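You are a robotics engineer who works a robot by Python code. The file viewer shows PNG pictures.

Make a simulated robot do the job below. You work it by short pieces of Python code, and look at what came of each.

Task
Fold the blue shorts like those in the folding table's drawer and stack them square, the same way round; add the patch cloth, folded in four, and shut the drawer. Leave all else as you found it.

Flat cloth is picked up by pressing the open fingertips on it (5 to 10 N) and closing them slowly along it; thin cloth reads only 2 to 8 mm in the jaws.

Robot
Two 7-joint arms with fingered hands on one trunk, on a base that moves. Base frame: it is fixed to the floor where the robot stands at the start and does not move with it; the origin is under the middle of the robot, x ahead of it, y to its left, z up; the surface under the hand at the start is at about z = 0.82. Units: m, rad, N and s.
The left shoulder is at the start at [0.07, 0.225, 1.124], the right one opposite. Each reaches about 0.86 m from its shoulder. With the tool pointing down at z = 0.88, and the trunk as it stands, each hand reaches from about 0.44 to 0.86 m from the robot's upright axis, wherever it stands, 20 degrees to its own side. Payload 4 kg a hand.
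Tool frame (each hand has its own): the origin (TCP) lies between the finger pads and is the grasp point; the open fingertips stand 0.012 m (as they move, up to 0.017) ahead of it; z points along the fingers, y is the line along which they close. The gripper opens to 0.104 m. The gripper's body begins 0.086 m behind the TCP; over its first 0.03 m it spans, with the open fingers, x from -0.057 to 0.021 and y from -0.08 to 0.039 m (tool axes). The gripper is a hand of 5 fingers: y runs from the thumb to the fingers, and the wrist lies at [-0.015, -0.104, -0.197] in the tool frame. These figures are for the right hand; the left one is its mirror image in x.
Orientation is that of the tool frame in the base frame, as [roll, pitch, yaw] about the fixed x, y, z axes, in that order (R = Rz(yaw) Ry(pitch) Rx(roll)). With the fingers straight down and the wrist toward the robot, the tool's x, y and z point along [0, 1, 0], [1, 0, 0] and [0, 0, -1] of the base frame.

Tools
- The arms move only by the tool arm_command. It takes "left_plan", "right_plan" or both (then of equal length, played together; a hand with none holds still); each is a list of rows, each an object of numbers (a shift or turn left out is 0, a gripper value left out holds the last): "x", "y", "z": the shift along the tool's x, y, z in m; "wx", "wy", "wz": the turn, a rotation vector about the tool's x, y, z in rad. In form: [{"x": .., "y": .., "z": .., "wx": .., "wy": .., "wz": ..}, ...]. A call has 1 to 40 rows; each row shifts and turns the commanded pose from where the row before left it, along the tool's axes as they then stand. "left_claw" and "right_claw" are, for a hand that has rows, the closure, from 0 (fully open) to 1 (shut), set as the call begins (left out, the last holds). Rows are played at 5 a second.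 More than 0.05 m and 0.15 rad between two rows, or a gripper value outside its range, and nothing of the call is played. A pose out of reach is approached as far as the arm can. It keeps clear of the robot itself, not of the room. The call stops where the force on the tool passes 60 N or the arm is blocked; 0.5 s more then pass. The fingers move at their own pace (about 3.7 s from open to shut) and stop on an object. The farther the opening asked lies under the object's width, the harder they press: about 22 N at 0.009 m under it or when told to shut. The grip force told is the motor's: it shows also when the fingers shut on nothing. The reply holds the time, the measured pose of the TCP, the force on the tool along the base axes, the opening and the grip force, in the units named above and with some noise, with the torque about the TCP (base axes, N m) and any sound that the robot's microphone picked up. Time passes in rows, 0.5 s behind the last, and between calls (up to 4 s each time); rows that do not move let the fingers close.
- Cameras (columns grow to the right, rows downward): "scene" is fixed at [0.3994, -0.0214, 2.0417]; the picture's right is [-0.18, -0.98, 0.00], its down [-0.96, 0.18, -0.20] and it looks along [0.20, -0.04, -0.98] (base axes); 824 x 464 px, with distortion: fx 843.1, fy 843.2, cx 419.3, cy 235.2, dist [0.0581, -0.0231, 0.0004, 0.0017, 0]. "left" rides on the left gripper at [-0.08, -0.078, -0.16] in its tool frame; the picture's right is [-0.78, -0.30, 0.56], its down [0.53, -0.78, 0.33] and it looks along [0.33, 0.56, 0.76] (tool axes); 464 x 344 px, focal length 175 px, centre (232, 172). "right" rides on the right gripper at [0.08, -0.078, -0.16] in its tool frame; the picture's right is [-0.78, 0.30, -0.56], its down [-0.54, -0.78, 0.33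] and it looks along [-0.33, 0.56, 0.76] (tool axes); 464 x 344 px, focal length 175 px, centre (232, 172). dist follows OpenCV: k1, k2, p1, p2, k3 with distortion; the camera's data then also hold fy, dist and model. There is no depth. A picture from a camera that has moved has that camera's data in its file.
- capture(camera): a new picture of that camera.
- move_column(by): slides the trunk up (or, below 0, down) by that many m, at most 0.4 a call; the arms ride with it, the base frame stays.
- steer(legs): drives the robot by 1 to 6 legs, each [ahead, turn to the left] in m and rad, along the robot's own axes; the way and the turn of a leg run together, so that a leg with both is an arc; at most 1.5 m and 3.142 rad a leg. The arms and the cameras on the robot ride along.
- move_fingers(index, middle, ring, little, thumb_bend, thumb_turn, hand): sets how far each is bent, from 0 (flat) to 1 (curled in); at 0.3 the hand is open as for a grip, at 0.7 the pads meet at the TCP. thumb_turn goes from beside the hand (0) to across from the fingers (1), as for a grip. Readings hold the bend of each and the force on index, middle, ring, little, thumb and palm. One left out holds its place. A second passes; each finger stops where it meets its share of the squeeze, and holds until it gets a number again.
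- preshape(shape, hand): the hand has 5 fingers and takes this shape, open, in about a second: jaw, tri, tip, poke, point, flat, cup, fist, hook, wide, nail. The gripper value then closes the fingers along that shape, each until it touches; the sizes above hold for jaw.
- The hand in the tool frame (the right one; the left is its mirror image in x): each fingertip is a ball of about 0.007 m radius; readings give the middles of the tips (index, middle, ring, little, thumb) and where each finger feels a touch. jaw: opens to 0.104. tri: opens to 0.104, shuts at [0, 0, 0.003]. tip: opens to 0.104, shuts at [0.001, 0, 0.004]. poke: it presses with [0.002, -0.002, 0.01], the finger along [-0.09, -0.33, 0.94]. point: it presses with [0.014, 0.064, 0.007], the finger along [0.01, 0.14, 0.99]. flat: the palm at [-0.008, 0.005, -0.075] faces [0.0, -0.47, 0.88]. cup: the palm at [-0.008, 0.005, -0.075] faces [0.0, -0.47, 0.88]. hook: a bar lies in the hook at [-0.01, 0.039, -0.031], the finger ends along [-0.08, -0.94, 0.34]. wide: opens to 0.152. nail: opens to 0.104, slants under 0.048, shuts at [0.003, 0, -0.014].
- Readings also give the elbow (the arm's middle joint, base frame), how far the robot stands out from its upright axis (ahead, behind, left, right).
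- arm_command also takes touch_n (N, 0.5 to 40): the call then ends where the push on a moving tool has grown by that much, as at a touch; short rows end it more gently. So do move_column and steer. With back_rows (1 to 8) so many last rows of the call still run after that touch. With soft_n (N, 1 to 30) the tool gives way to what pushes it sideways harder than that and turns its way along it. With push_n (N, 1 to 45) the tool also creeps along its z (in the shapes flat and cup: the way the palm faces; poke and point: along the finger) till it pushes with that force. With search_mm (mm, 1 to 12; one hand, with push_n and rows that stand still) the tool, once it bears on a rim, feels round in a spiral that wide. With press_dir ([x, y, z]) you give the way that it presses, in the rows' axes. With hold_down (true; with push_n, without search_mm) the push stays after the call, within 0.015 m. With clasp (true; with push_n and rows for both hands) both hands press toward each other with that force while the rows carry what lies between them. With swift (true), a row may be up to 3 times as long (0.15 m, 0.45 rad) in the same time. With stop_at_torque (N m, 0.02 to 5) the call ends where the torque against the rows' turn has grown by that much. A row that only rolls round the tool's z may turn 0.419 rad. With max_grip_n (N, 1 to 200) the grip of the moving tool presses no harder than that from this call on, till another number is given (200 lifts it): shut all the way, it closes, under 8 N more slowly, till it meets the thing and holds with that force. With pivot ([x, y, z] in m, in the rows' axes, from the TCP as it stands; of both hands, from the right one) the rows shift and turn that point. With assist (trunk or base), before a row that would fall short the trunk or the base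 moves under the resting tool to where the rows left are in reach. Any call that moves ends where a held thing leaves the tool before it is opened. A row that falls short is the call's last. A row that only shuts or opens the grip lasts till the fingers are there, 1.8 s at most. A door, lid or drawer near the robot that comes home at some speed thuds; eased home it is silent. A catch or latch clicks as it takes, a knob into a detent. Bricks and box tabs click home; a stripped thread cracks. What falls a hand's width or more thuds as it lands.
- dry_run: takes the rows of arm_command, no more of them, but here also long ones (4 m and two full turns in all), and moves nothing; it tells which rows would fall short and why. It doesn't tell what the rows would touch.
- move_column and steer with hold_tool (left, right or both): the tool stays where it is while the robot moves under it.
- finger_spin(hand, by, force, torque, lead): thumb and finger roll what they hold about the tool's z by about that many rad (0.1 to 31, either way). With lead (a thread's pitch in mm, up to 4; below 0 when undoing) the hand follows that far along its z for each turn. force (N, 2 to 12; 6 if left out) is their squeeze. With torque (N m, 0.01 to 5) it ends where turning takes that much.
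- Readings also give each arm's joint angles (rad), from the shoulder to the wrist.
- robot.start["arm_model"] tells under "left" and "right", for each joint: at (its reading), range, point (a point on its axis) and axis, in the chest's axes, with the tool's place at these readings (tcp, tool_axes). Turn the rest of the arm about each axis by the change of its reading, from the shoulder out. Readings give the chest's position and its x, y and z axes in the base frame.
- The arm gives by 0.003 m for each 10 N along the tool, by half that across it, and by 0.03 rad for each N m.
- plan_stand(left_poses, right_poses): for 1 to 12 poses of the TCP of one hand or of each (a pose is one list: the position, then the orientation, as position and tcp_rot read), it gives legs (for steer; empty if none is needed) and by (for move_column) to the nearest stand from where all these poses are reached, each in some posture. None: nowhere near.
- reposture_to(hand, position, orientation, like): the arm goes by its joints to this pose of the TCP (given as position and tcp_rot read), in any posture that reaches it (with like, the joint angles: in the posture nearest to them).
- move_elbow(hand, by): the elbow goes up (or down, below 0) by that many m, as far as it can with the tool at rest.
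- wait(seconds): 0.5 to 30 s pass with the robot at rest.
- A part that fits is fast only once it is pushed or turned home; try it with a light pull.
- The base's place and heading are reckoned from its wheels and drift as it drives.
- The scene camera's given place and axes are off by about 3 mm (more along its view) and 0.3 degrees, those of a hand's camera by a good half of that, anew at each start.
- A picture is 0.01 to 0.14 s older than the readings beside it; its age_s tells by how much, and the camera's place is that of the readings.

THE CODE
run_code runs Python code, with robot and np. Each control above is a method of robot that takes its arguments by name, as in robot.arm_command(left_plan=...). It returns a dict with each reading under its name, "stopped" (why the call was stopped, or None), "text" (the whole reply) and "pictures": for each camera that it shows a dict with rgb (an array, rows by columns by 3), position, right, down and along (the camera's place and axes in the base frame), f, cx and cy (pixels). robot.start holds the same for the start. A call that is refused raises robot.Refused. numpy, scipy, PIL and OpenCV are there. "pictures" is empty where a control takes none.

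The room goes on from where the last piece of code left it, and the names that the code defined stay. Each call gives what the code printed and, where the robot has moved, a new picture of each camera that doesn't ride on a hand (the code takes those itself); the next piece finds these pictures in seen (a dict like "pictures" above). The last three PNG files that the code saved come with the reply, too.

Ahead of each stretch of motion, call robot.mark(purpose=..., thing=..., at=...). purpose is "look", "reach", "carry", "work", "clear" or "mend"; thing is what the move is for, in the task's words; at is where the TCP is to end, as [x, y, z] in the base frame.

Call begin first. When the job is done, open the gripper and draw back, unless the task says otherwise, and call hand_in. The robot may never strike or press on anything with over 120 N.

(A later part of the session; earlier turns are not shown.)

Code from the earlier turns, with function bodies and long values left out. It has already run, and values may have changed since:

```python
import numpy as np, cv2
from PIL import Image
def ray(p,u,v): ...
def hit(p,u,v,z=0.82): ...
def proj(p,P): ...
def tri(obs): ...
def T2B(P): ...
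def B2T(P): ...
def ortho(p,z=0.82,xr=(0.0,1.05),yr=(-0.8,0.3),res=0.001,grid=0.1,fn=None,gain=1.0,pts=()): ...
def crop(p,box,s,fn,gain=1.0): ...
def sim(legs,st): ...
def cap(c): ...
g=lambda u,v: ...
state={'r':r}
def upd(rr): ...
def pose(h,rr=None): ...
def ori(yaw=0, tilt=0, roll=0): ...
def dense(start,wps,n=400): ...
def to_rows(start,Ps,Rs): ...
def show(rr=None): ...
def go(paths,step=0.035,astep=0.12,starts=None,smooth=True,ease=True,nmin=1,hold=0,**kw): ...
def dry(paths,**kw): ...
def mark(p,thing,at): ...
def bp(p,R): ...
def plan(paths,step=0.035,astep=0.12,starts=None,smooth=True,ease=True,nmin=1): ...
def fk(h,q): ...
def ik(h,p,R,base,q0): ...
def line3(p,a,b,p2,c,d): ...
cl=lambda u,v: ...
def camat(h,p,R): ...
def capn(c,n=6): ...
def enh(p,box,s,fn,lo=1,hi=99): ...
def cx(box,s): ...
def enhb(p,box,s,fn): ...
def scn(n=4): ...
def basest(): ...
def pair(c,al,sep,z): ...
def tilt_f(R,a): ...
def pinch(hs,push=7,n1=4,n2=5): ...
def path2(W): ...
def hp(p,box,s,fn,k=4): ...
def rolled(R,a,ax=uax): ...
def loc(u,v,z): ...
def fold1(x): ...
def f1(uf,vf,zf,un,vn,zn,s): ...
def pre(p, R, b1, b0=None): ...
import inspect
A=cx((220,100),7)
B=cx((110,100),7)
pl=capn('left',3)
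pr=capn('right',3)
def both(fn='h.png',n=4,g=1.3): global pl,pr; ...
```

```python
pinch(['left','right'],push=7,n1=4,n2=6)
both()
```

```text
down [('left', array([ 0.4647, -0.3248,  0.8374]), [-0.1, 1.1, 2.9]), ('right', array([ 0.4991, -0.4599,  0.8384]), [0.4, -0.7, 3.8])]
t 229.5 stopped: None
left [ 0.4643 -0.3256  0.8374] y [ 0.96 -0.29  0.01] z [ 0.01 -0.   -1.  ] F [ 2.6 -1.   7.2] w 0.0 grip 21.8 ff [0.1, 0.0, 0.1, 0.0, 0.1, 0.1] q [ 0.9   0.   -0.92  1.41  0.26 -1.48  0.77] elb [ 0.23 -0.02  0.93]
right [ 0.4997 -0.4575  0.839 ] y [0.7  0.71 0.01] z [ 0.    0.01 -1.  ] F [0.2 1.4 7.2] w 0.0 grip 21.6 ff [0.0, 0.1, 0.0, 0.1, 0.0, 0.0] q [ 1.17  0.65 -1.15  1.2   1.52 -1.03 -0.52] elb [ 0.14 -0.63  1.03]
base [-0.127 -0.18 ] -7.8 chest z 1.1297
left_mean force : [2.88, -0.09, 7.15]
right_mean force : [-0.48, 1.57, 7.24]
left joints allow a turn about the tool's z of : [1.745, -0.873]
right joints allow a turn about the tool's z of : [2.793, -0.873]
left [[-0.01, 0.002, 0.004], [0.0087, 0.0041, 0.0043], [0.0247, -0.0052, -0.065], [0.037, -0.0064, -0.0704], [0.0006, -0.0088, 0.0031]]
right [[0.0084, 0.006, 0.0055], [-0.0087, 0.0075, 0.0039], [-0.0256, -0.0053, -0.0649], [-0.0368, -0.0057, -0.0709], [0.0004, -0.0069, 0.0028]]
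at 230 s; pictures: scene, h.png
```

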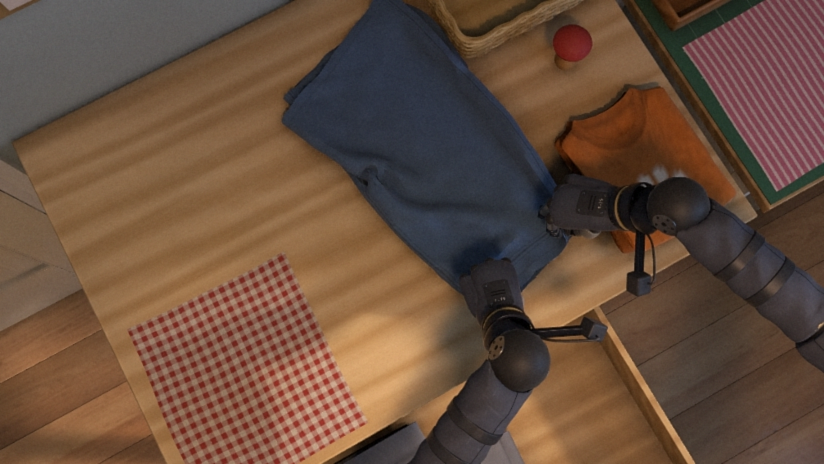

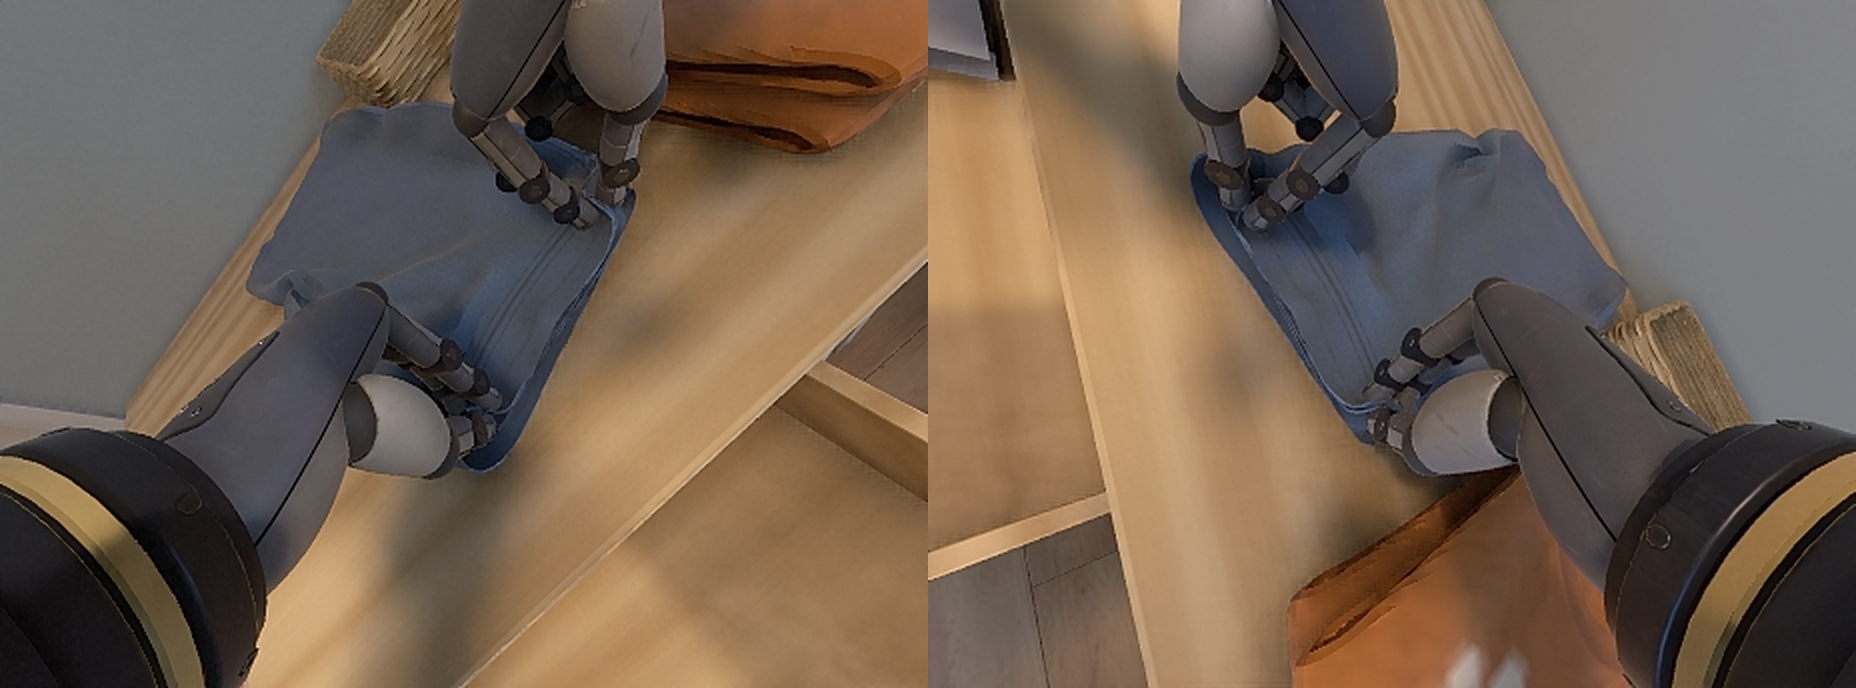

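```python
a,Ra=pose('left'); b,Rb=pose('right')
sep=np.linalg.norm((a-b)[:2]); c0=(a+b)[:2]/2; al0=np.degrees(np.arctan2(-(a-b)[0],(a-b)[1])); print(sep,c0,al0)
mark('carry','blue shorts',(0.48,-0.39,0.89))
go(path2([(c0+[0.006,0.004],al0,0.89,sep,ori(-17,3),ori(45,3))]),step=0.022)
pl=capn('left',6); pr=capn('right',6)
crop(pl,(200,70,350,260),6,'a.png',1.6); crop(pr,(110,60,260,250),6,'b.png',1.6)
```

```text
0.13656752908360023 [ 0.48199368 -0.39157861] 15.032071480852307
t 231.4 stopped: None
left [ 0.4714 -0.321   0.8855] y [ 0.96 -0.29  0.05] z [ 0.05 -0.01 -1.  ] F [ 3.1 -0.3 -3.8] w 0.0 grip 22.2 ff [0.1, 0.0, 0.0, 0.1, 0.0, 0.0] q [ 0.96  0.   -0.88  1.47  0.27 -1.56  0.75] elb [ 0.24 -0.02  0.95]
right [ 0.5058 -0.456   0.8858] y [0.71 0.7  0.05] z [ 0.03  0.03 -1.  ] F [-0.4  0.4 -2.4] w 0.0 grip 21.9 ff [0.0, 0.0, 0.0, 0.0, 0.0, 0.0] q [ 1.22  0.66 -1.1   1.24  1.53 -1.07 -0.48] elb [ 0.14 -0.64  1.04]
base [-0.127 -0.18 ] -7.8 chest z 1.1296
left joints allow a turn about the tool's z of : [1.92, -0.873]
right joints allow a turn about the tool's z of : [2.967, -0.873]
at 232 s; pictures: scene, a.png, b.png
```

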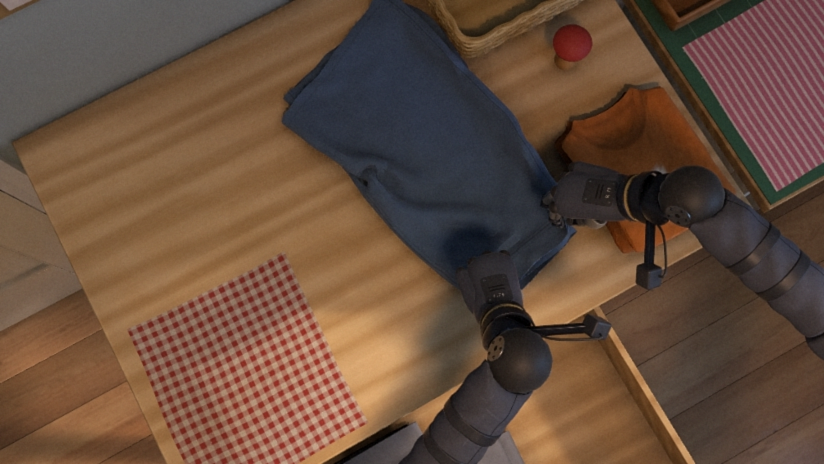

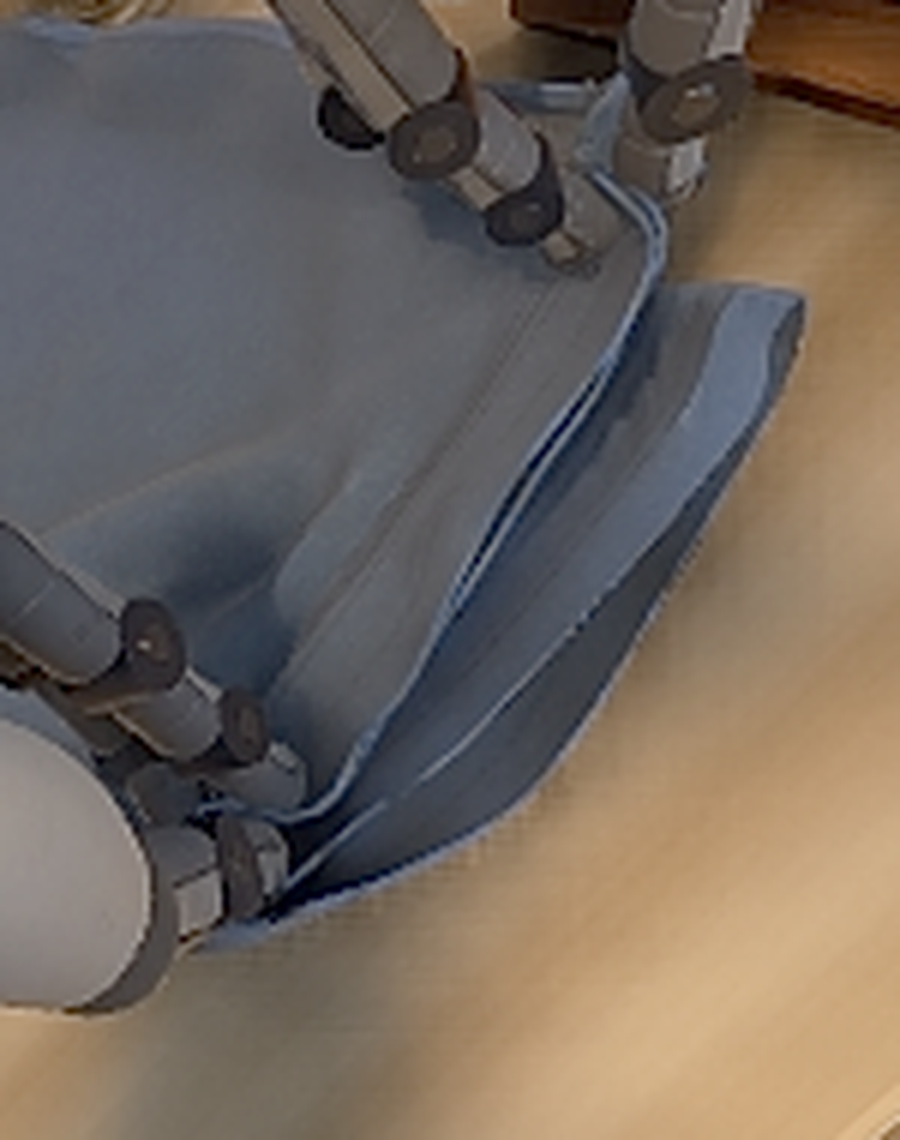

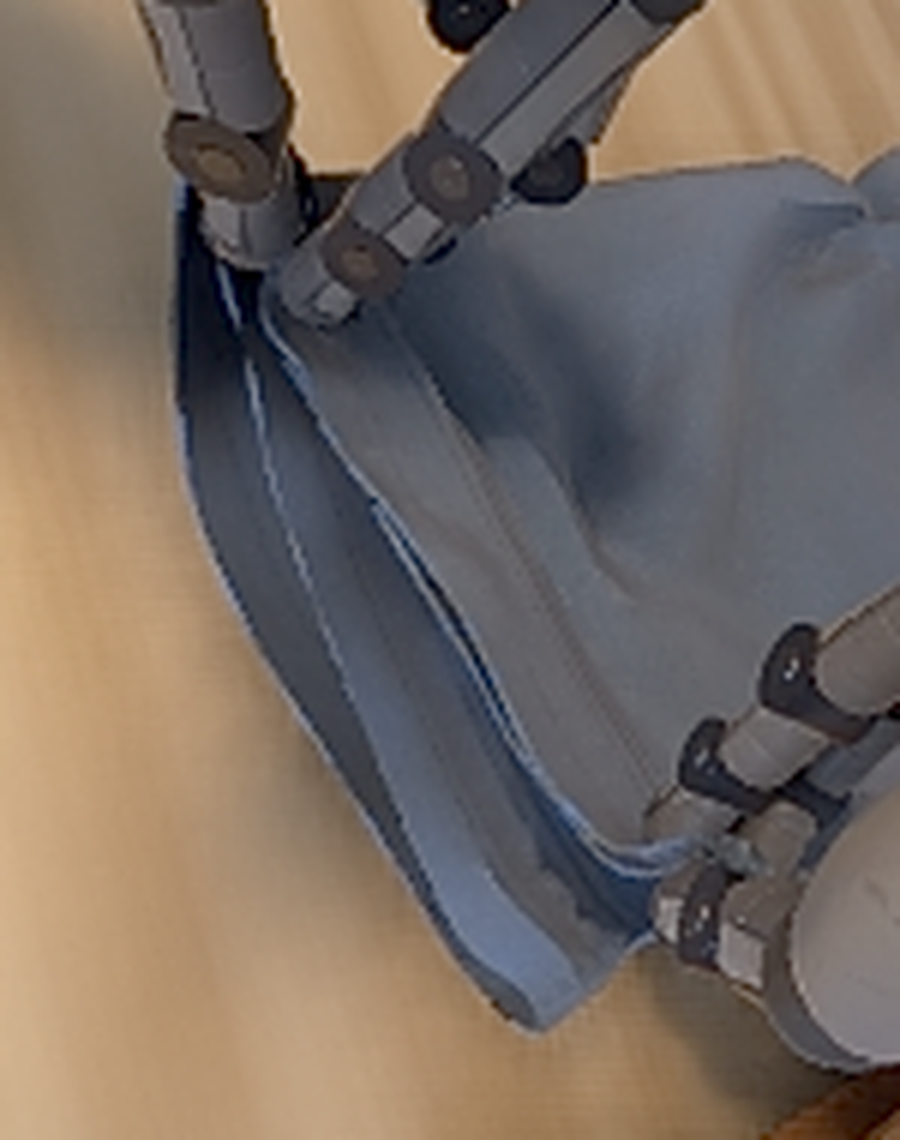

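```python
W=[(c0+[0.0,0.0],al0,0.846,sep,ori(-17,0),ori(45,0)),
   (c0+[-0.03,0.024],al0-3,0.8405,sep,ori(-19,0),ori(41,0)),
   ((0.40,-0.305),4,0.840,sep,ori(-25,0),ori(32,0)),
   ((0.357,-0.28),0,0.840,sep,ori(-27,0),ori(27,0))]
P=path2(W)
pln=plan(P,step=0.018); t=robot.dry_run(**pln)['text']; print(len(pln['left_plan']),t[:300])
# look ahead: is the tilted grip in reach
W2=W+[((0.347,-0.28),0,0.842,sep,ori(-26,15),ori(26,15)),((0.356,-0.28),0,0.822,sep+0.008,ori(-22,55),ori(22,55)),((0.42,-0.28),0,1.0,sep,ori(-22,45),ori(22,45))]
dry(path2(W2),step=0.04)
```

```text
14 every row is in reach
left fingertips at the last pose, as now bent (base frame): [[0.406, -0.097, 0.836], [0.41, -0.08, 0.836], [0.405, -0.062, 0.906], [0.405, -0.049, 0.91], [0.396, -0.086, 0.837]]
right fingertips at the last pose, as now bent (base frame): [[0.448, -0.207, 0.834], [0.46, -0.218,
rows 20
every row is in reach
left fingertips at the last pose, as now bent (base frame): [[0.469, -0.077, 0.999], [0.472, -0.059, 1.0], [0.418, -0.039, 1.044], [0.414, -0.027, 1.045], [0.461, -0.067, 0.992]]
right fingertips at the last pose, as now bent (base frame): [[0.509, -0.185, 1.0], [0.52, -0.198, 1.002], [0.488, -0.247, 1.043], [0.491, -0.26, 1.045], [0.507, -0.198, 0.992]]
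at 232 s; pictures: scene
```

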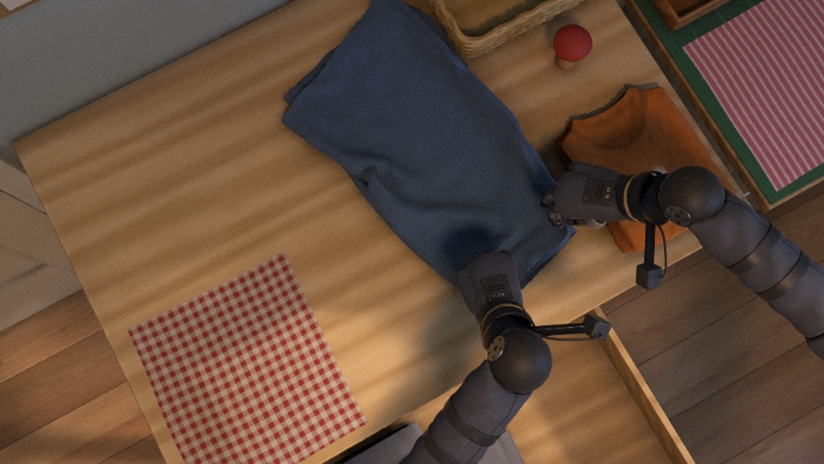

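```python
mark('mend','blue shorts',(0.357,-0.28,0.84))
go(P,step=0.018)
ps=scn(4); ortho(ps,0.825,(0.2,1.05),(-0.75,0.2),0.001,0.1,'o.png',1.3)
pl=capn('left',6); pr=capn('right',6)
crop(pl,(200,70,350,260),6,'a.png',1.6); crop(pr,(110,60,260,250),6,'b.png',1.6)
```

```text
t 235.2 stopped: None
left [ 0.3567 -0.2112  0.8402] y [ 0.89 -0.46  0.  ] z [ 0. -0. -1.] F [ 0.8 -0.1 -1.5] w 0.0 grip 21.9 ff [0.1, 0.1, 0.0, 0.0, 0.0, 0.1] q [ 0.66  0.38 -0.86  2.07  0.4  -1.63  0.7 ] elb [0.19 0.11 0.89]
right [ 0.3568 -0.3481  0.8396] y [0.89 0.45 0.  ] z [-0.  0. -1.] F [3.5 1.  1.6] w 0.0 grip 22.1 ff [0.0, 0.0, 0.0, 0.0, 0.0, 0.0] q [ 1.05  0.79 -1.25  2.03  0.87 -1.13  0.62] elb [ 0.09 -0.66  1.01]
base [-0.127 -0.18 ] -7.8 chest z 1.1286
left joints allow a turn about the tool's z of : [3.84, -0.698]
right joints allow a turn about the tool's z of : [2.269, -3.491]
at 235 s; pictures: scene, o.png, a.png, b.png
```

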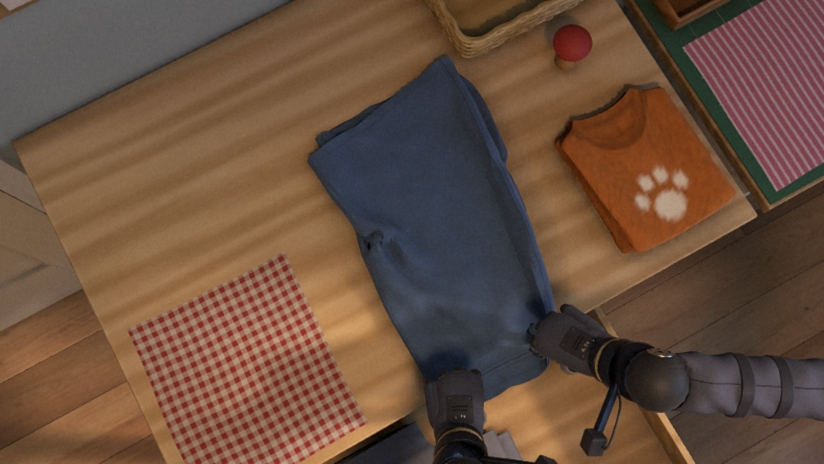

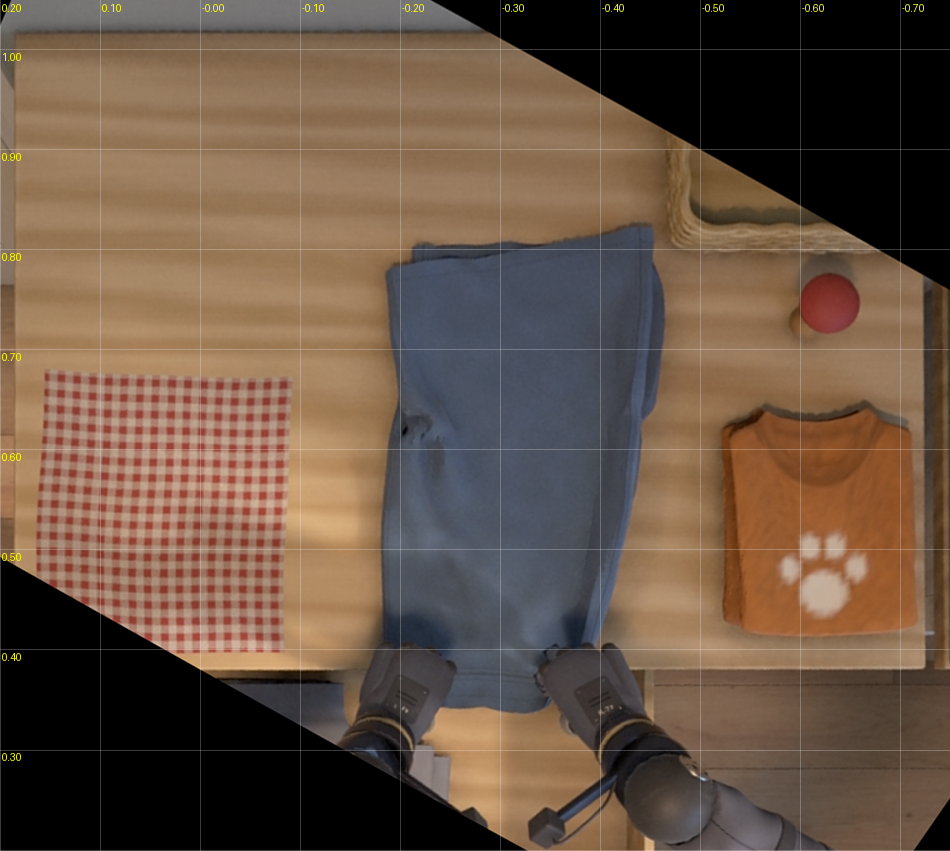

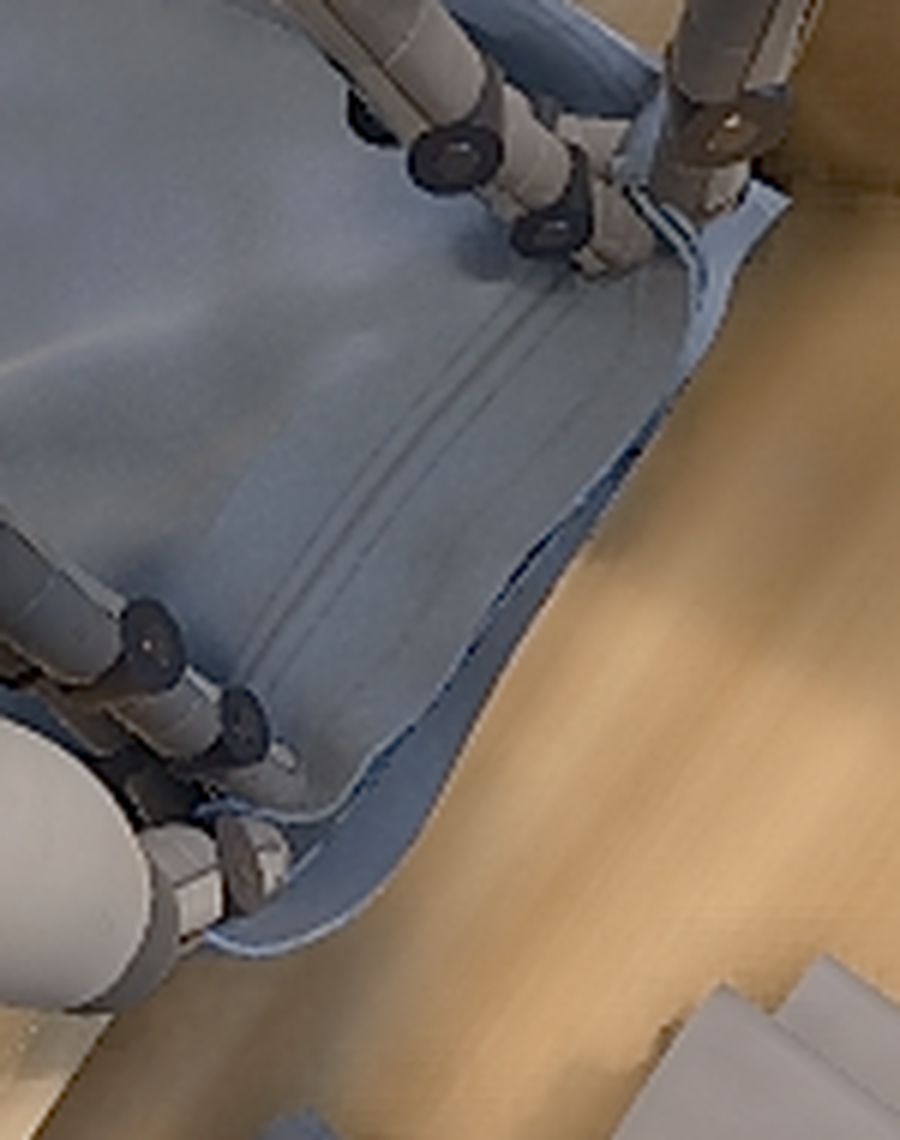

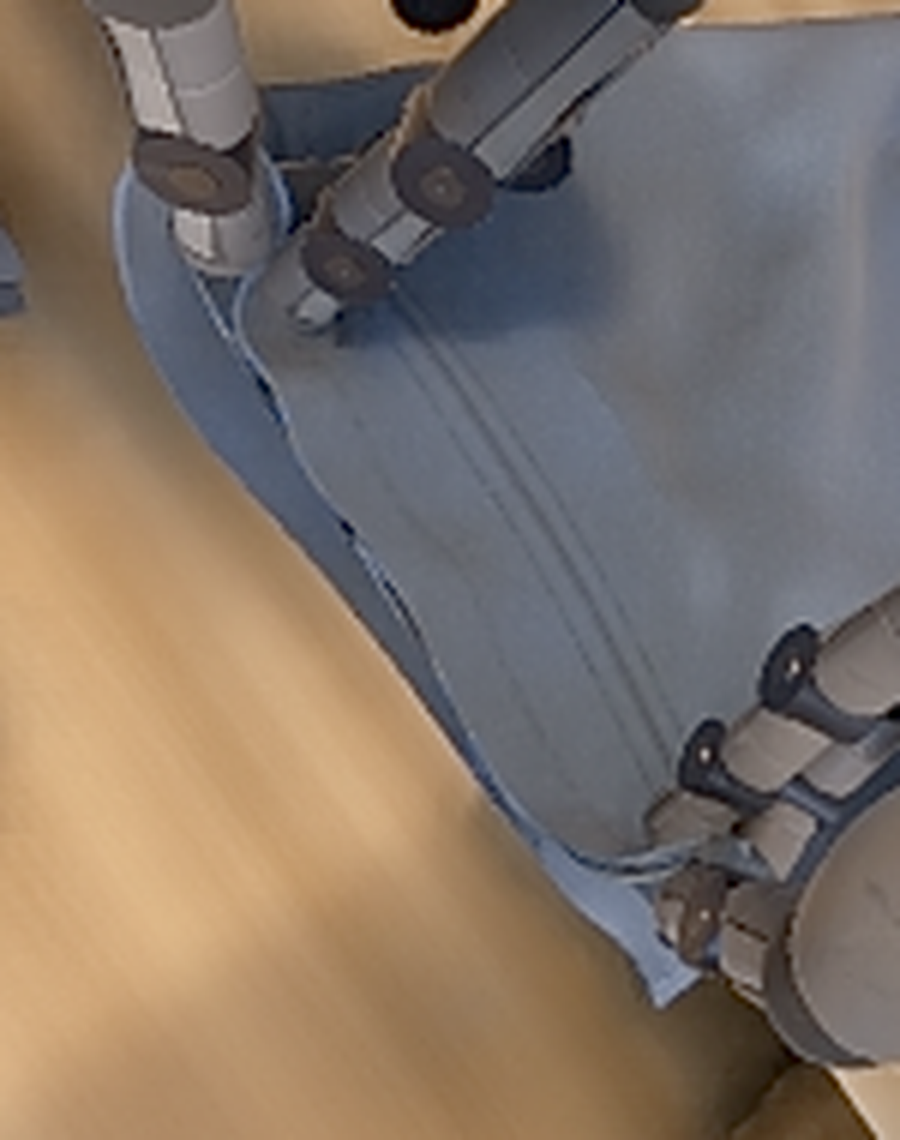

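```python
mark('mend','blue shorts',(0.345,-0.28,0.848))
go(path2([((0.346,-0.28),0,0.847,sep+0.003,ori(-26,8),ori(26,8))]),step=0.004,astep=0.025,left_claw=0.56,right_claw=0.56,hold=1)
pl=capn('left',6); pr=capn('right',6)
crop(pl,(200,70,350,260),6,'a.png',1.6); crop(pr,(110,60,260,250),6,'b.png',1.6)
```

```text
t 237.1 stopped: None
left [ 0.3457 -0.2106  0.8469] y [ 0.89 -0.43  0.14] z [ 0.13 -0.06 -0.99] F [ 1.3  0.6 -3.9] w 0.0468 grip 0.0 ff [0.0, 0.0, 0.0, 0.0, 0.0, 0.0] q [ 0.59  0.41 -0.89  2.19  0.24 -1.58  0.76] elb [0.17 0.12 0.88]
right [ 0.3458 -0.3504  0.8472] y [0.89 0.43 0.14] z [ 0.13  0.05 -0.99] F [ 2.4 -0.3  0.3] w 0.0464 grip 0.0 ff [0.0, 0.0, 0.0, 0.0, 0.0, 0.0] q [ 0.97  0.88 -1.22  2.15  0.7  -1.04  0.72] elb [ 0.07 -0.68  1.01]
base [-0.127 -0.18 ] -7.8 chest z 1.1286
left joints allow a turn about the tool's z of : [4.189, -0.698]
right joints allow a turn about the tool's z of : [1.222, -3.665]
at 237 s; pictures: scene, a.png, b.png
```

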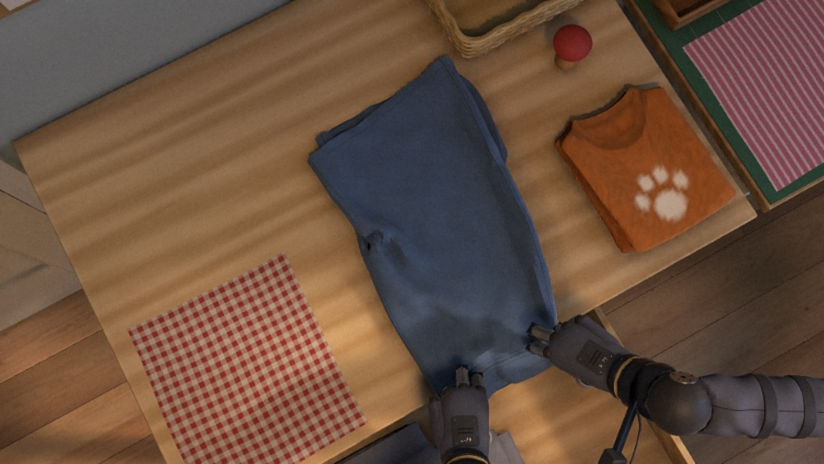

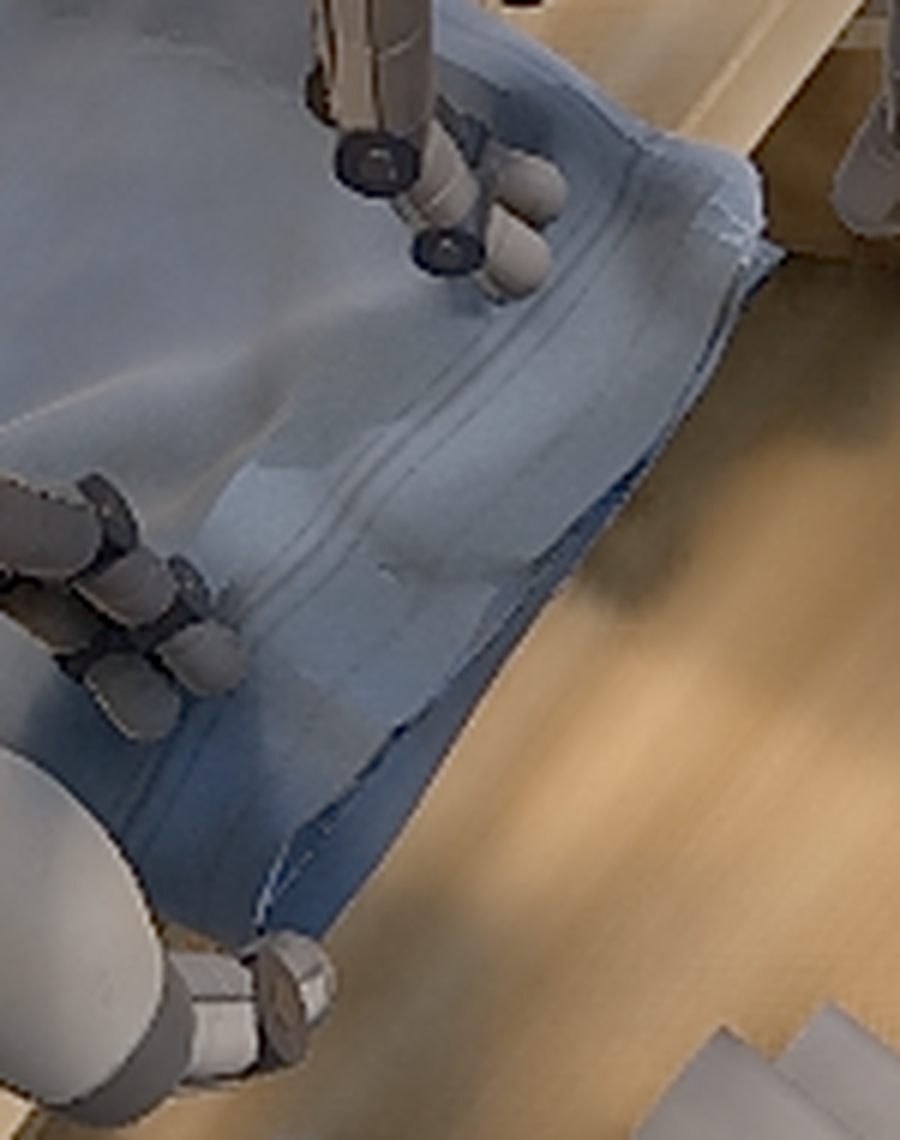

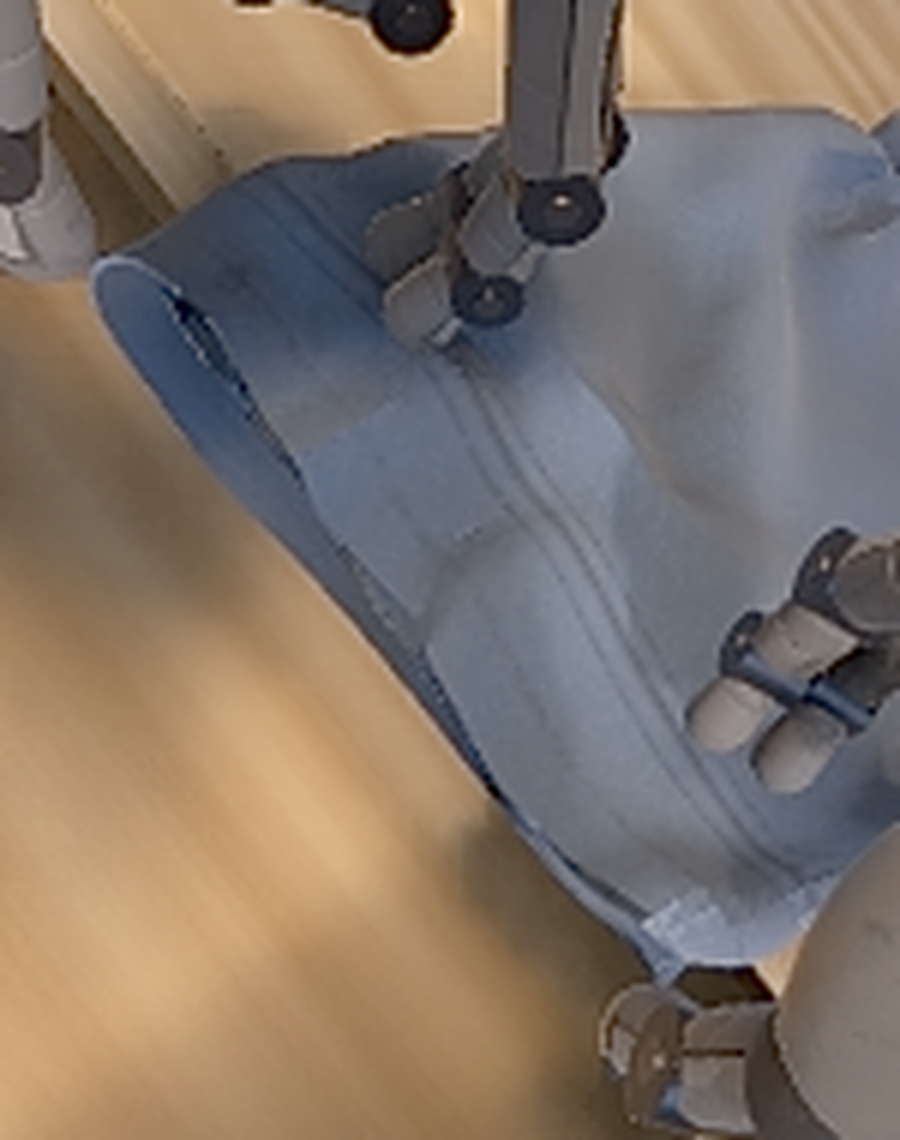

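```python
pl=capn('left',16); pr=capn('right',16)
crop(pl,(290,80,345,135),18,'a.png',1.6); crop(pr,(195,190,260,245),16,'b.png',1.6)
A=cx((200,70),6); B=cx((110,60),6)
for n,a,b in [('low corner',(785,252),(668,985)),('dogear tip',(690,222),(680,900)),('dogear near',(748,262),(645,928)),('kink',(395,728),(300,465)),('kink2',(530,565),(425,645)),('seam end',(645,150),(805,880)),('top edge',(645,462),(497,795)),('fold',(258,935),(110,260))]:
    X,res=tri([(pl,*A(*a)),(pr,*B(*b))]); print(n,B2T(X).round(4),res)
ortho(pr,0.825,(0.28,0.48),(-0.42,-0.14),0.0003,0.02,'o.png',1.3)
```

```text
low corner [ 0.3455 -0.3676  0.8123] [0.0007 0.0007]
dogear tip [ 0.3459 -0.3522  0.8368] [0.0024 0.0024]
dogear near [ 0.3389 -0.3527  0.8284] [0.0001 0.0001]
kink [ 0.34   -0.243   0.8272] [0.0005 0.0005]
kink2 [ 0.3407 -0.2839  0.8235] [0.0005 0.0005]
seam end [ 0.3696 -0.3673  0.8381] [0.0009 0.0009]
top edge [ 0.3403 -0.3153  0.8134] [0.0001 0.0001]
fold [ 0.3311 -0.1978  0.8329] [0.0006 0.0006]
at 237 s; pictures: a.png, b.png, o.png
```

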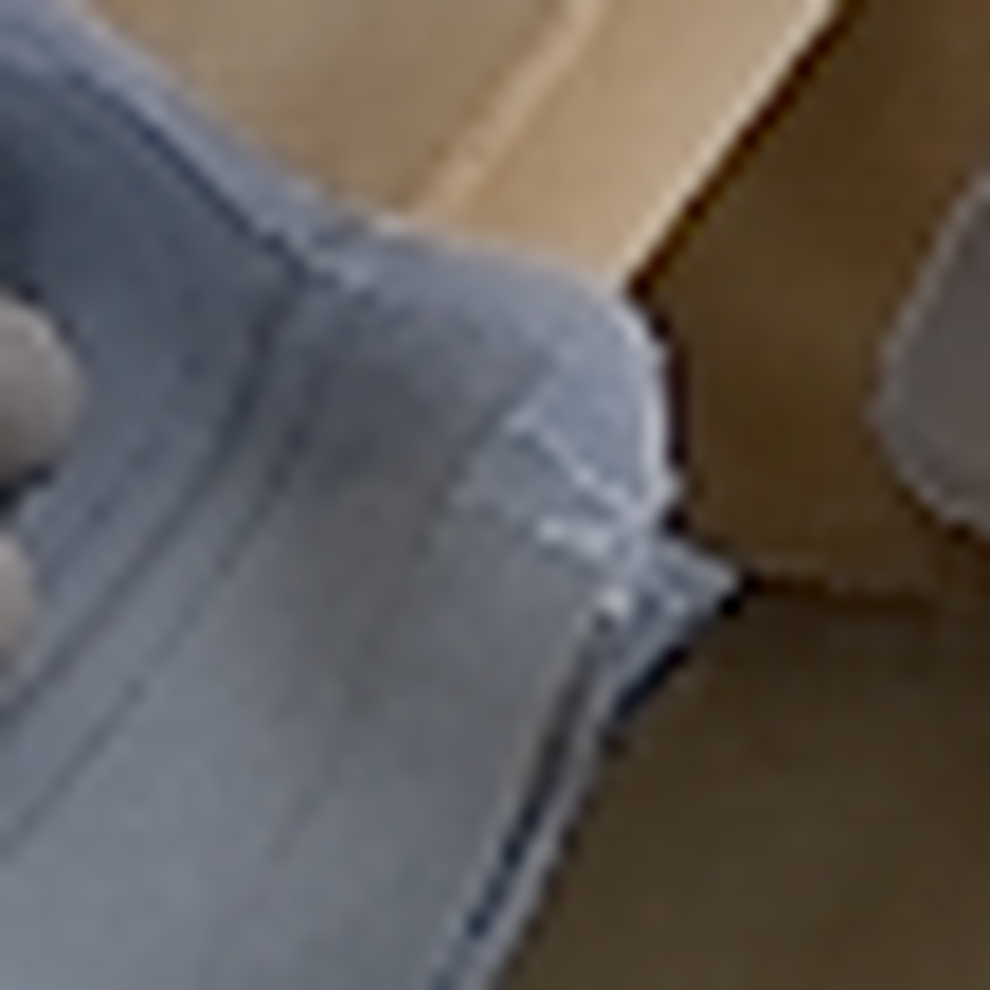

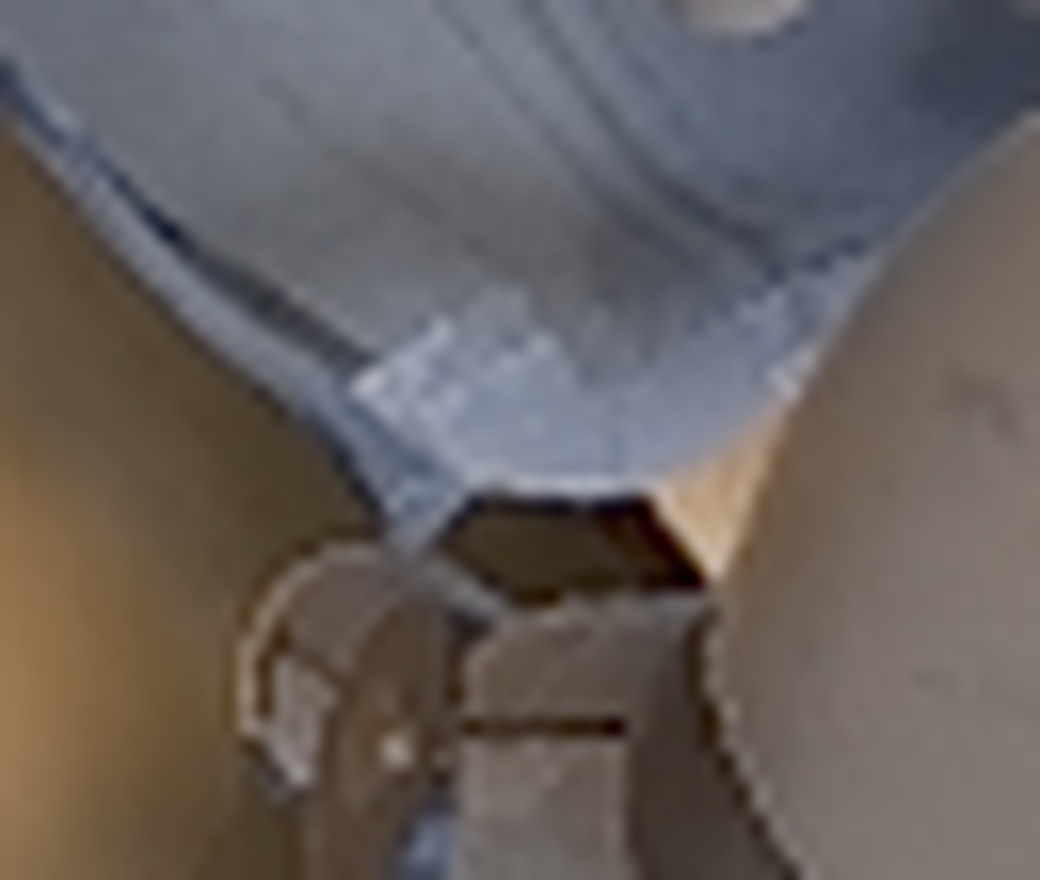

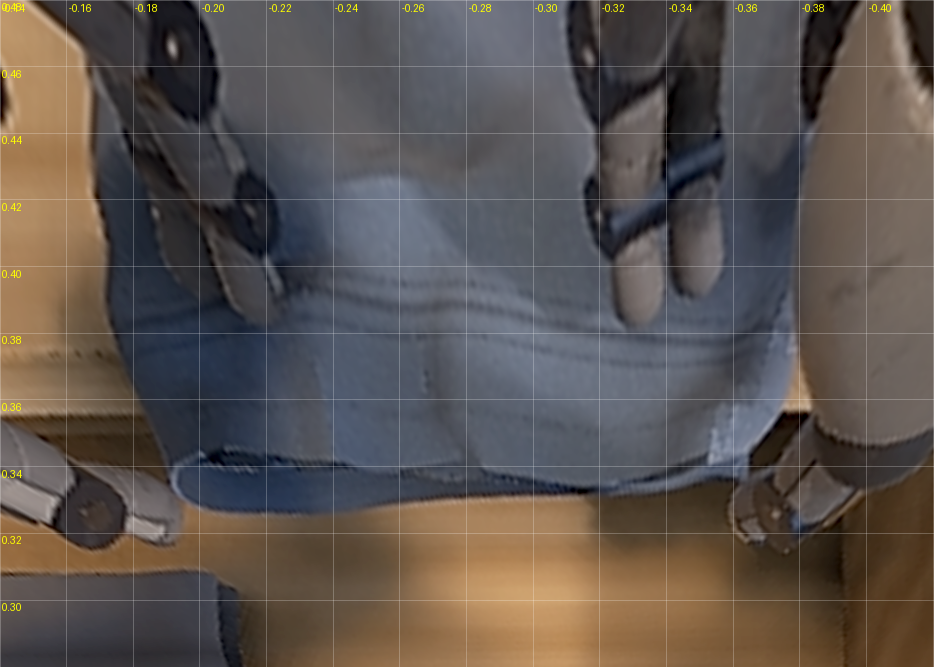

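```python
P={'left':[((0.339,-0.211,0.829),ori(-24,28)),((0.342,-0.211,0.820),ori(-23,47)),((0.355,-0.212,0.823),ori(-22,55))],
   'right':[((0.343,-0.347,0.829),ori(24,28)),((0.346,-0.345,0.820),ori(23,47)),((0.358,-0.344,0.823),ori(22,55))]}
pln=plan(P,step=0.012,astep=0.11); t=robot.dry_run(**pln)['text']; print(len(pln['left_plan']),t[:120])
if t.startswith('every'):
    mark('reach','blue shorts',(0.356,-0.28,0.823))
    go(P,step=0.012,astep=0.11)
pl=capn('left',6); pr=capn('right',6)
crop(pl,(190,60,350,270),5,'a.png',1.6); crop(pr,(110,60,270,270),5,'b.png',1.6)
```

```text
9 every row is in reach
left fingertips at the last pose, as now bent (base frame): [[0.423, -0.097, 0.846], [0.425, -0.08
t 240.7 stopped: stopped in row 9 (left hand): the arm was blocked (forearm on something outside); the commanded pose is now the measured one
left [ 0.3575 -0.2094  0.8269] y [ 0.52 -0.22  0.82] z [ 0.76 -0.31 -0.57] F [-1.5  0.1 -3.3] w 0.0472 grip 0.0 ff [0.1, 0.0, 0.1, 0.0, 0.1, 0.0] q [ 0.19  0.56 -1.06  2.07 -1.13 -0.87  1.5 ] elb [0.06 0.18 0.85]
right [ 0.3585 -0.3443  0.8222] y [0.53 0.21 0.82] z [ 0.75  0.32 -0.57] F [-1.3 -0.5 -0.8] w 0.0464 grip 0.1 ff [0.0, 0.1, 0.1, 0.1, 0.0, 0.1] q [-0.07  0.59 -0.51  2.02 -0.88 -0.13  1.35] elb [-0.11 -0.59  0.85]
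base [-0.127 -0.18 ] -7.8 chest z 1.1287
left joints allow a turn about the tool's z of : [3.84, -1.396]
right joints allow a turn about the tool's z of : [1.396, -4.887]
the left forearm leant on something, up to 66 N : 
hardest press of base, trunk or arm so far : 66 N
stops so far : 1
stopped in row 9 (left hand) : the arm was blocked (forearm on something outside); the commanded pose is now the measured one
at 241 s; hardest press of base, trunk or arm so far: 66 N; pictures: scene, a.png, b.png
```

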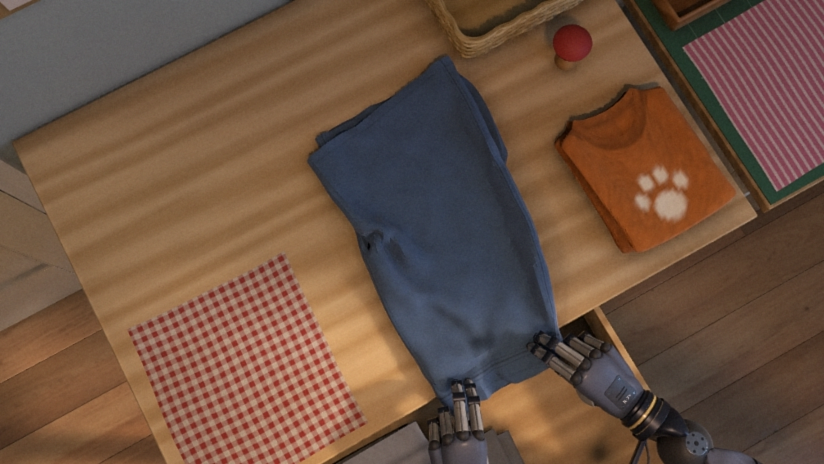

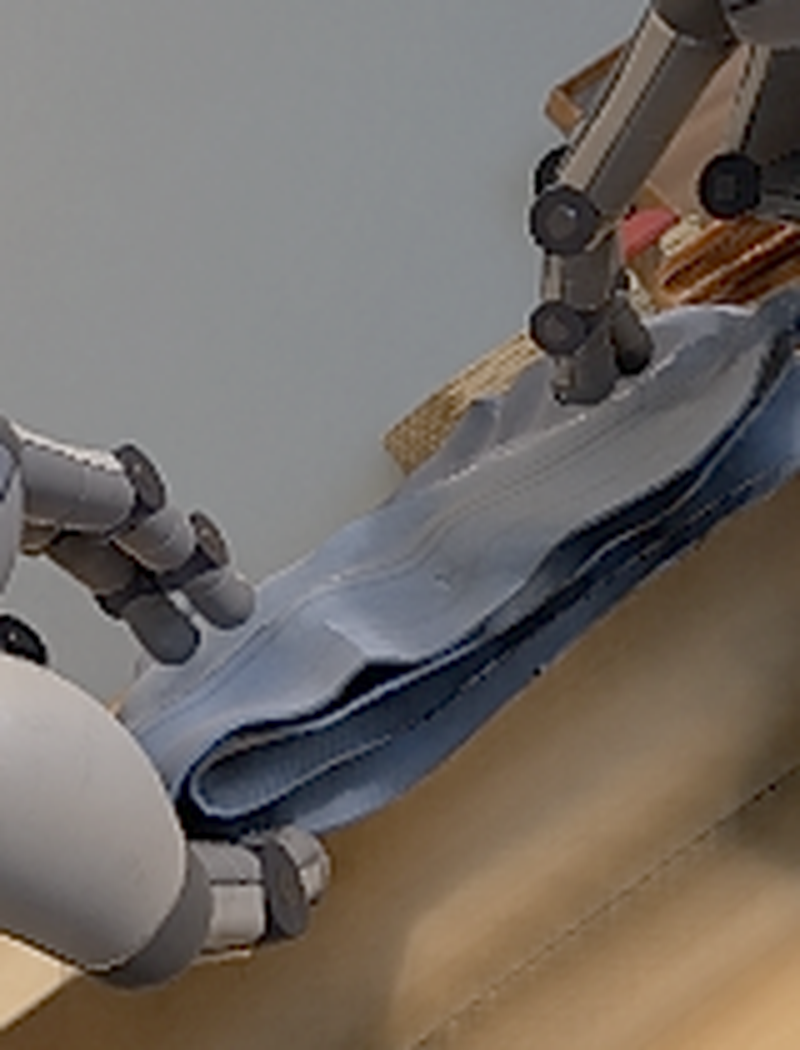

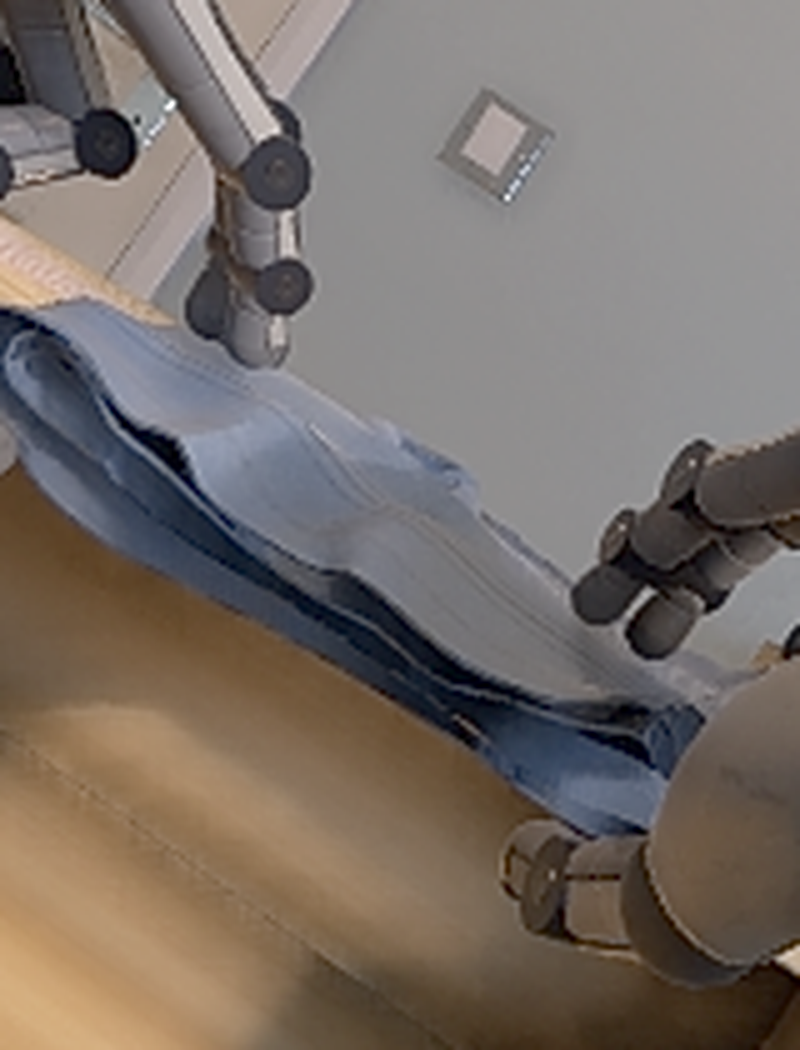

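```python
for h in ('left','right'):
    q=np.array(state['r'][h+'_joint angles']); p,R=pose(h); x,e1,e2,pts=ik(h,p,R,basest(),q); print(h,x.round(2),round(e1,4)); print(pts.round(3))
pl=capn('left',10); pr=capn('right',10)
crop(pl,(200,170,300,270),9,'a.png',1.6); crop(pr,(70,90,170,190),9,'b.png',1.6)
both('h.png')
```

```text
left [ 0.19  0.56 -1.06  2.07 -1.13 -0.88  1.5 ] 0.0
[[-0.036 -0.036  1.129]
 [-0.027  0.034  1.129]
 [-0.004  0.083  1.046]
 [ 0.058  0.183  0.846]
 [ 0.096  0.09   0.836]
 [ 0.158 -0.111  0.853]
 [ 0.209 -0.132  0.855]]
right [-0.08  0.59 -0.5   2.02 -0.88 -0.12  1.36] 0.0
[[-0.078 -0.343  1.129]
 [-0.088 -0.412  1.129]
 [-0.102 -0.466  1.047]
 [-0.116 -0.586  0.849]
 [-0.024 -0.545  0.837]
 [ 0.16  -0.443  0.85 ]
 [ 0.21  -0.422  0.852]]
at 241 s; hardest press of base, trunk or arm so far: 66 N; pictures: a.png, b.png, h.png
```

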